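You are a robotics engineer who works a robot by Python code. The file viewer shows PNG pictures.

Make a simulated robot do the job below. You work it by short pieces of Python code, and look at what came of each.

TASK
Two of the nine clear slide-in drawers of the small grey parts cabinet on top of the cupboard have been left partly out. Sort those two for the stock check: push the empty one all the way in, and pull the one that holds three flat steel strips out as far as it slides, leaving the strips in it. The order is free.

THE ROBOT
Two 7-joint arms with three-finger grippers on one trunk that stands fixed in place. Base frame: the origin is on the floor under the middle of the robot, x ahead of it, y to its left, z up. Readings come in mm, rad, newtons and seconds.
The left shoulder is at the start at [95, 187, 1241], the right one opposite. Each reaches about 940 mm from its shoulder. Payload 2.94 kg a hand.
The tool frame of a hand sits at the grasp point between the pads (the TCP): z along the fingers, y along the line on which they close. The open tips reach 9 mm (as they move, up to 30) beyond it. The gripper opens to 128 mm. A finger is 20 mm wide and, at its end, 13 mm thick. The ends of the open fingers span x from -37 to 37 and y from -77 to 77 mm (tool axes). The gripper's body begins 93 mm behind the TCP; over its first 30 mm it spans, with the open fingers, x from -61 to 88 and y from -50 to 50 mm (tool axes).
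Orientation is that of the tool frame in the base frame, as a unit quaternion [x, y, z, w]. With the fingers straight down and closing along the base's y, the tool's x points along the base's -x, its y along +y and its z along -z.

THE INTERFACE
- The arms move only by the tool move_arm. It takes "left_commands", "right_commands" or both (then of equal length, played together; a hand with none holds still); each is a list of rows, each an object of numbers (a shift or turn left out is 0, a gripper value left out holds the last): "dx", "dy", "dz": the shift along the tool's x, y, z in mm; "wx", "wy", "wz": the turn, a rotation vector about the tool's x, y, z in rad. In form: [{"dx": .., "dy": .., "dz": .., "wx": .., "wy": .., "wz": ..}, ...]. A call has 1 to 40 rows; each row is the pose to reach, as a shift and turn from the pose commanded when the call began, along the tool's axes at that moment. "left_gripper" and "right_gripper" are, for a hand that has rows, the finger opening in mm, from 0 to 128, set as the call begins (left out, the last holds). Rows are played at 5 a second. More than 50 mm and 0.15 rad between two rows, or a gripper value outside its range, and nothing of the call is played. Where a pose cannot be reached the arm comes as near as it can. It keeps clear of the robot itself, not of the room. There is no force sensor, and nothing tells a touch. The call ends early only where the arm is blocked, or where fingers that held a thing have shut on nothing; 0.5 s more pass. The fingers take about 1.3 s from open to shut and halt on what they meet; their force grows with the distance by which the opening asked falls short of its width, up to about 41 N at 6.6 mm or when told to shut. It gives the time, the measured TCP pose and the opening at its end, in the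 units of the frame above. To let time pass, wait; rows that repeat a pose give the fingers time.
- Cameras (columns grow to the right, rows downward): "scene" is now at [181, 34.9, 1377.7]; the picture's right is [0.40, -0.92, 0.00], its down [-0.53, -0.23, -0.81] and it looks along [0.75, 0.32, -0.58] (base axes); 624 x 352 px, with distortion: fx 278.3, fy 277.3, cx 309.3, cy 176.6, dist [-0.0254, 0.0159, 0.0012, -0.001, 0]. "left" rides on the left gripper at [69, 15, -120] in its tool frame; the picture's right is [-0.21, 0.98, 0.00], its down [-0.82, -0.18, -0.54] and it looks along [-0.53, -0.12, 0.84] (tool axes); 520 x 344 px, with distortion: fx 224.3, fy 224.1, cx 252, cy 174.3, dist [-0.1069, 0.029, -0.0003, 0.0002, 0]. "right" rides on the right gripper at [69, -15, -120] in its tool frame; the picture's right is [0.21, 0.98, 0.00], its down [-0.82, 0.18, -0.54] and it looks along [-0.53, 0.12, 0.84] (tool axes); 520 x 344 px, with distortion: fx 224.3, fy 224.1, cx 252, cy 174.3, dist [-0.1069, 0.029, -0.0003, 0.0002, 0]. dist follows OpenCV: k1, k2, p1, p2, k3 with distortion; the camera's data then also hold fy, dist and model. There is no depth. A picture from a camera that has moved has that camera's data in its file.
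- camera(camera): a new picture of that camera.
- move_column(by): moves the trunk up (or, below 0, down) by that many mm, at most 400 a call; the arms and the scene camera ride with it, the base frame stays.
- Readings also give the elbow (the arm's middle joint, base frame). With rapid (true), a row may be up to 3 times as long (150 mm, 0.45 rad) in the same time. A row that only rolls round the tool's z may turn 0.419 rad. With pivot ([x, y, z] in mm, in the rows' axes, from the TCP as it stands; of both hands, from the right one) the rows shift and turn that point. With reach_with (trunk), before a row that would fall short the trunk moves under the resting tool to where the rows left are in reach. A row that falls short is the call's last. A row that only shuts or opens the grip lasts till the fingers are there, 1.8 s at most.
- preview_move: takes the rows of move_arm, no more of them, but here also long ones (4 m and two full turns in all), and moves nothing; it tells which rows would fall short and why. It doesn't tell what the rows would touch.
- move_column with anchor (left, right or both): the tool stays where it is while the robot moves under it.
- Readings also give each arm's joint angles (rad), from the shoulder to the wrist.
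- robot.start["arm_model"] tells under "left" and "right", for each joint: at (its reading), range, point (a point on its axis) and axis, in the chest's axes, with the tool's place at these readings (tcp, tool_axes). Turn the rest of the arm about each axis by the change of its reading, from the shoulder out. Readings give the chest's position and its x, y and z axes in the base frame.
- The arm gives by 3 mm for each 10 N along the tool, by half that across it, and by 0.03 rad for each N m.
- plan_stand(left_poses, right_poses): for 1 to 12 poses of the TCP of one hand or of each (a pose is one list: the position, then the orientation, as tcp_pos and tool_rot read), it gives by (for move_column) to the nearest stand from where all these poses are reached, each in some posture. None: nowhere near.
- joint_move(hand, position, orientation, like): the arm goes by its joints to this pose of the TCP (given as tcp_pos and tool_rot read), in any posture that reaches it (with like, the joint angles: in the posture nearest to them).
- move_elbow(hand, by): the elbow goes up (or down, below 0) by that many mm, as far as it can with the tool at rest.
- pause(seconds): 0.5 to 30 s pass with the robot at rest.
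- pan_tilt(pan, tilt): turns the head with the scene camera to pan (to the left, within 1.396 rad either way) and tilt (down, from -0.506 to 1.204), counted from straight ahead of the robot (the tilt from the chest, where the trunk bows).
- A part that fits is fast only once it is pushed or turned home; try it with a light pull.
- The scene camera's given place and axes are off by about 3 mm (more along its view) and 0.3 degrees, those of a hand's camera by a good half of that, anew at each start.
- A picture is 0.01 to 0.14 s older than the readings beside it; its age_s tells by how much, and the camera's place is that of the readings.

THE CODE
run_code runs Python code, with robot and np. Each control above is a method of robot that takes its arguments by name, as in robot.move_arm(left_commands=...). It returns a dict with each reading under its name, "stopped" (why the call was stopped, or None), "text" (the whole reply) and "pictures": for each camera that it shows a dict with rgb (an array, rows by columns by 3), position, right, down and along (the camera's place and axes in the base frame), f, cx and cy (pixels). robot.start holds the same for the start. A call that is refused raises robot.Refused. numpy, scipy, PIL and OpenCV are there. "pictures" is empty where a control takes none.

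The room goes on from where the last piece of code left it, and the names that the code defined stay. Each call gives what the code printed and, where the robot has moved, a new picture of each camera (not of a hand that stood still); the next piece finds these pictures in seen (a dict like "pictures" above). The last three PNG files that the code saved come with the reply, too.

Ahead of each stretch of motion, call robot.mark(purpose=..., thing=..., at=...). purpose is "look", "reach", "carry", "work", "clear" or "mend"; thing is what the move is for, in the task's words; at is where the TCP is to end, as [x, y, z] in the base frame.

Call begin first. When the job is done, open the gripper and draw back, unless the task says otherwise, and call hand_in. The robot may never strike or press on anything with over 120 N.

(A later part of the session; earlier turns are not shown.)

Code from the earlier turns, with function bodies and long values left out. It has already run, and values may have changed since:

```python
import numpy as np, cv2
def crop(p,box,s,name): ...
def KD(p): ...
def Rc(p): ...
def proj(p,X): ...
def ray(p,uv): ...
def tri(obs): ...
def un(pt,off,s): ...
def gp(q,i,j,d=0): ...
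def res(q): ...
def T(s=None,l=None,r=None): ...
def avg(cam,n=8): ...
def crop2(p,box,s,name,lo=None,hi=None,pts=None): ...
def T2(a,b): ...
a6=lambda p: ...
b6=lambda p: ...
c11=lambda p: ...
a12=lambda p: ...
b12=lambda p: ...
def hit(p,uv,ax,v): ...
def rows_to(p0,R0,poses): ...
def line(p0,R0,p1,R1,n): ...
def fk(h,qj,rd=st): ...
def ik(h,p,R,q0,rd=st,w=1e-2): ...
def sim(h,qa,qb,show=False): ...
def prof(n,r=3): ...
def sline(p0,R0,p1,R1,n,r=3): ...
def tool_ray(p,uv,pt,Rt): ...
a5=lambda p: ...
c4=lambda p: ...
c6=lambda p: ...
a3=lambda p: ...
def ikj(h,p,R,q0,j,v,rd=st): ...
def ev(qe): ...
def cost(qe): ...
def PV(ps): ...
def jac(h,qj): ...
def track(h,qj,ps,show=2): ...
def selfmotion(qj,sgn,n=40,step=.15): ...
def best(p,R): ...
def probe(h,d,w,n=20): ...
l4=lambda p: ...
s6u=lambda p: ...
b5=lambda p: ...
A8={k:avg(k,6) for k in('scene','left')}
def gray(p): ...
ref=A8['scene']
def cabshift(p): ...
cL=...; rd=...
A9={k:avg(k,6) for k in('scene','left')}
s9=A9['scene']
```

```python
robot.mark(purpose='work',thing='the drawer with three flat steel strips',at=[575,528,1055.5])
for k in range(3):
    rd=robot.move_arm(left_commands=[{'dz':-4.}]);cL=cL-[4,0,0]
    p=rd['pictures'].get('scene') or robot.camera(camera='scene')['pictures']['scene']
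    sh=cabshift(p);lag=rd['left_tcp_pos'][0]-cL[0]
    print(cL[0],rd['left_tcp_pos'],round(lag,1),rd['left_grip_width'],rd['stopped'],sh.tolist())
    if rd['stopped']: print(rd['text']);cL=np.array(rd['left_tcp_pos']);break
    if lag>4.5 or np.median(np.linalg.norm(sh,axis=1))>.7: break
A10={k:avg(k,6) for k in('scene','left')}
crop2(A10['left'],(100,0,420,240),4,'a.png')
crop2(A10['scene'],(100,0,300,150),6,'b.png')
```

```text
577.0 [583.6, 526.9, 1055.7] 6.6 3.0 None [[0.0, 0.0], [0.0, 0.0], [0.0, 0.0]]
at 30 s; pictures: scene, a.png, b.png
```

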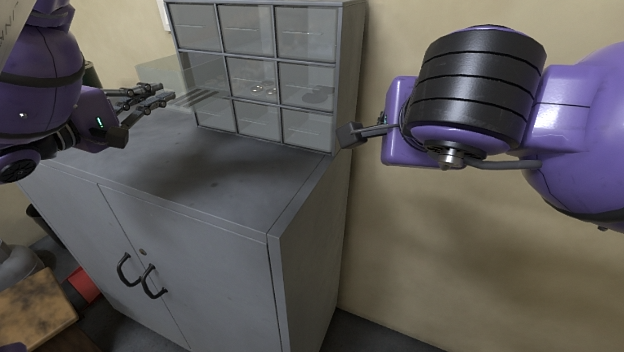

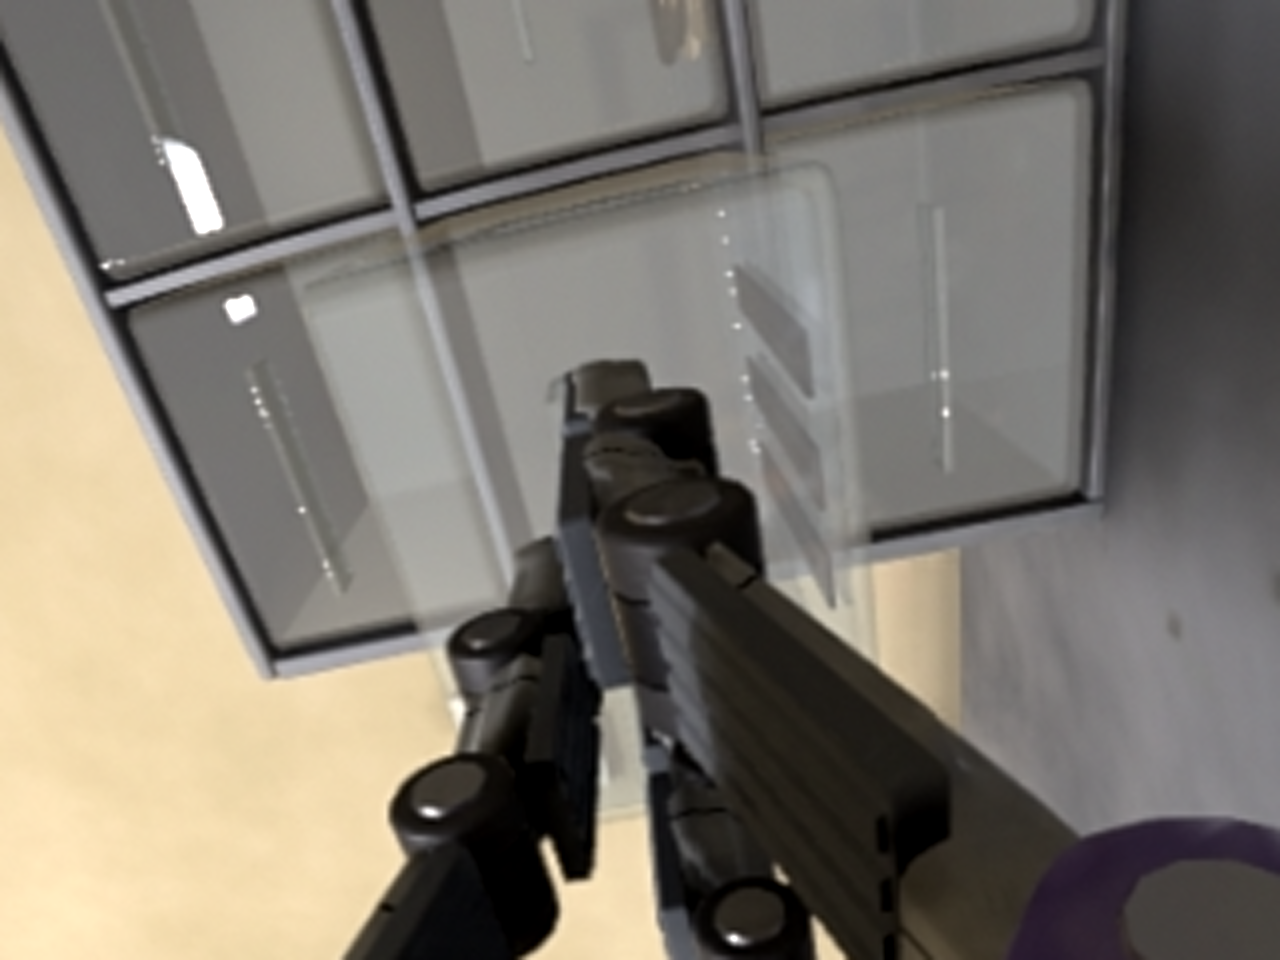

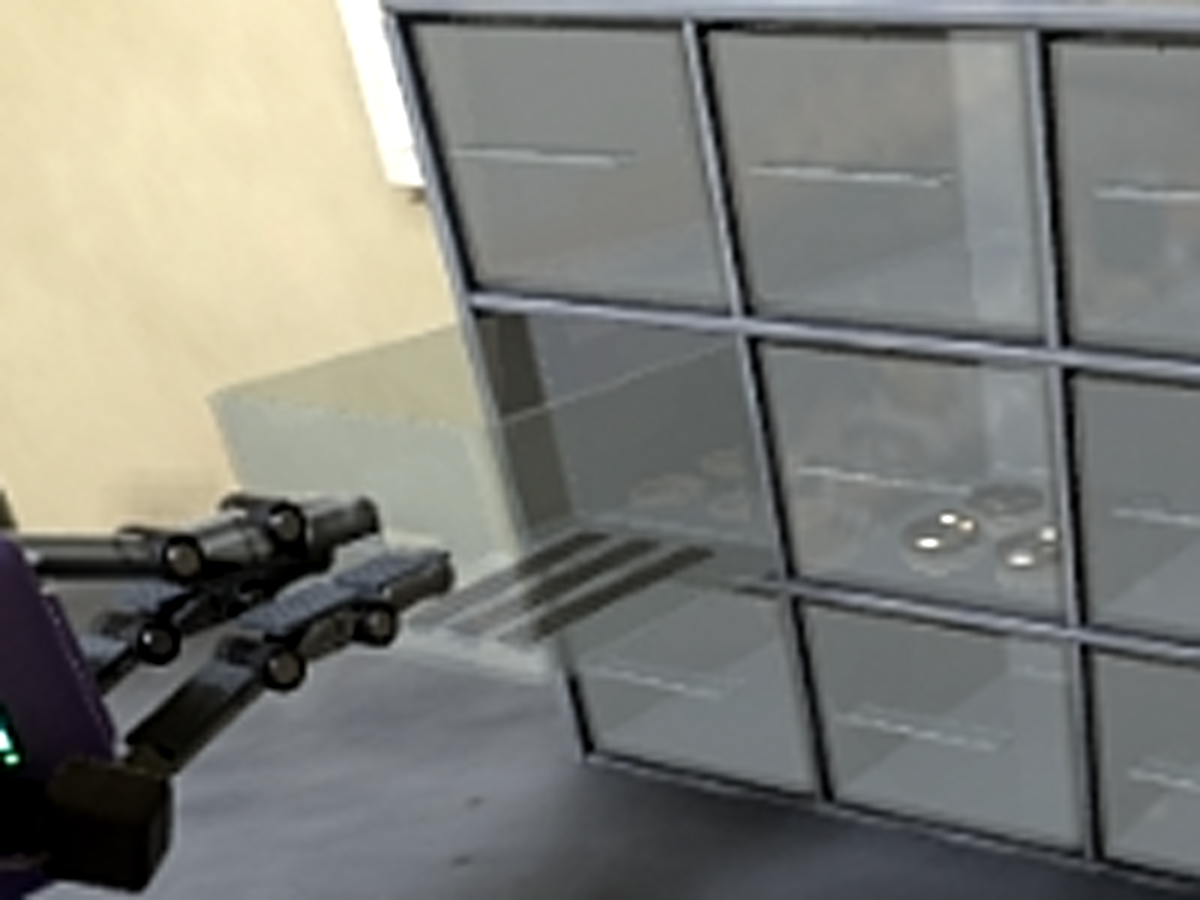

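```python
rows=[{'dz':-65.*s} for s in prof(7,3)]
print(robot.preview_move(left_commands=rows)['text'])
robot.mark(purpose='clear',thing='the drawer with three flat steel strips',at=[512,528,1055.5])
rd=robot.move_arm(left_commands=[{'dz':0.}],left_gripper=36);print(rd['left_tcp_pos'],rd['left_grip_width'],rd['stopped'])
if rd['left_grip_width']>15:
    rd=robot.move_arm(left_commands=rows);print(rd['text'])
A11={k:avg(k,6) for k in('scene','left')}
crop2(A11['left'],(60,0,420,240),3,'a.png')
crop2(A11['scene'],(100,0,300,150),6,'b.png')
crop2(A11['scene'],(120,0,380,170),5,'c.png')
```

```text
every row is in reach
[577.3, 526.9, 1054.9] 35.6 None
time: 32.6
left_tcp_pos: [513.0, 526.6, 1055.2]
left_tool_rot: [-0.5, 0.5, -0.5, 0.499]
left_grip_width: 35.6
left_joint angles: [2.82, 0.92, 2.101, 2.187, 2.309, 1.977, 2.162]
left_elbow: [386.5, 331.7, 1303.7]
right_tcp_pos: [623.9, 60.0, 1030.8]
right_tool_rot: [0.544, 0.7, 0.365, 0.285]
right_grip_width: 23.7
right_joint angles: [2.058, 0.904, -1.056, 2.187, -2.381, 1.623, -0.182]
right_elbow: [465.4, -317.8, 1104.1]
left joints allow a turn about the tool's z of: [0.0, -0.873]
trunk travel left (down, up): [-288.0, 259.0]
chest position: [74.9, 0.6, 1086.6]
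chest axes: [[0.8179, 0.0001, -0.5753], [0.0, 1.0, 0.0001], [0.5753, 0.0, 0.8179]]
head pan, tilt: [0.408, 0.62]
at 33 s; pictures: scene, left, a.png, b.png, c.png
```

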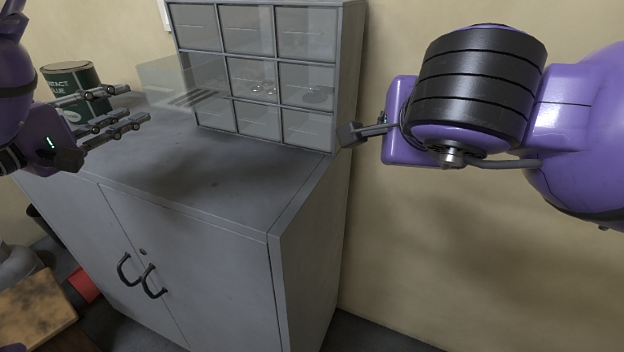

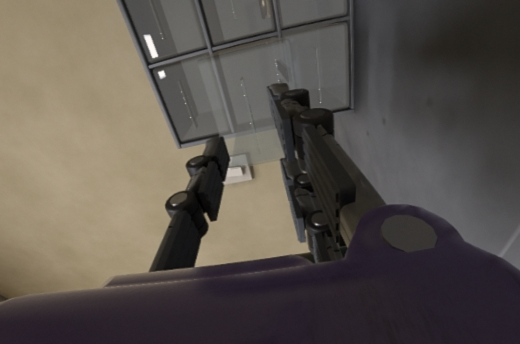

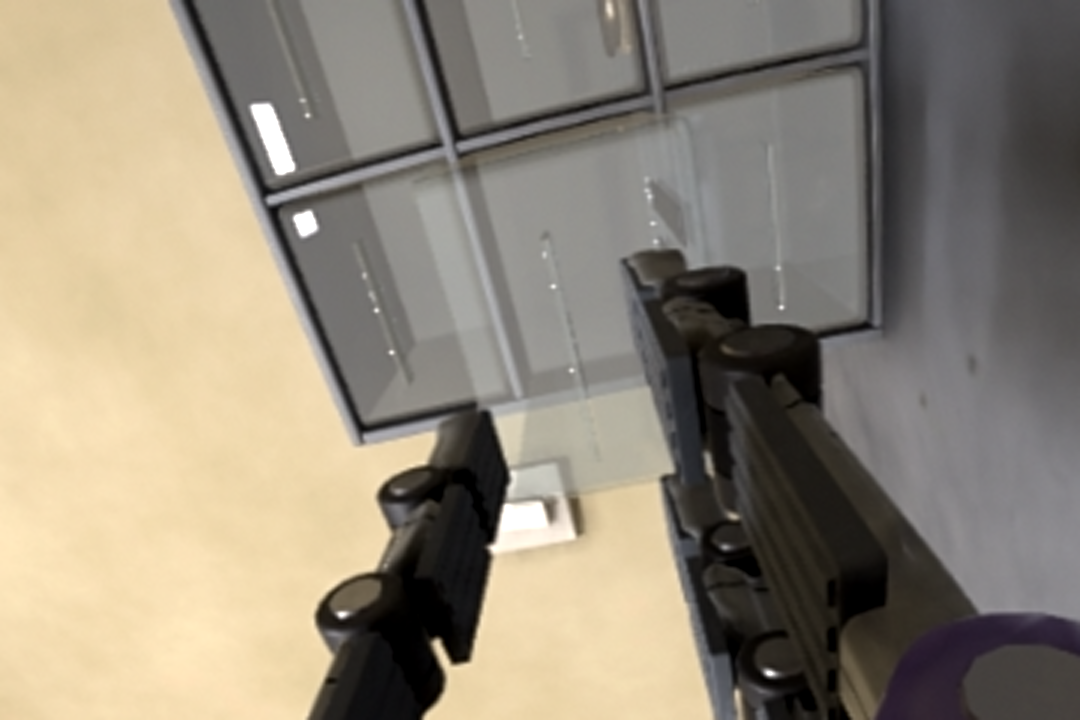

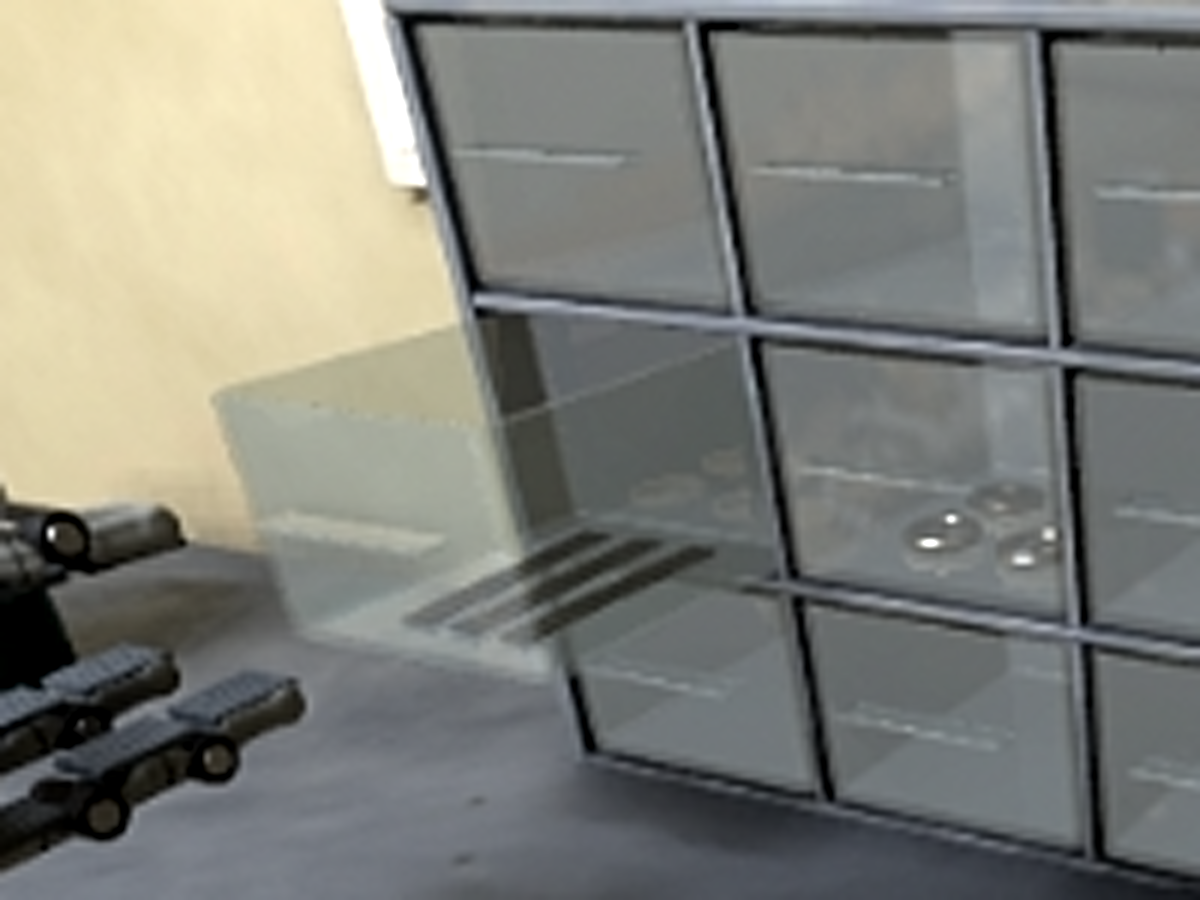

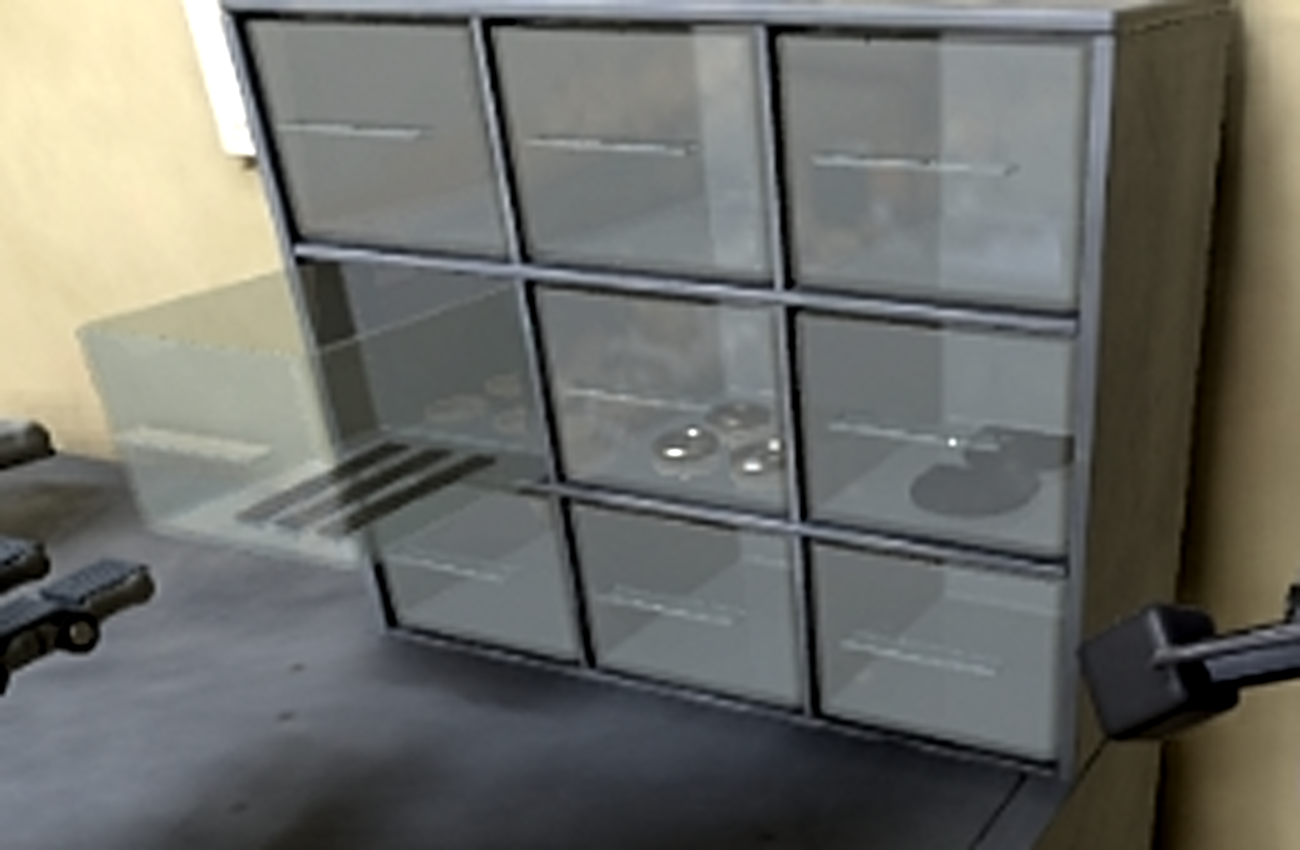

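Request:
hand_in()

```text
Handed in.
```

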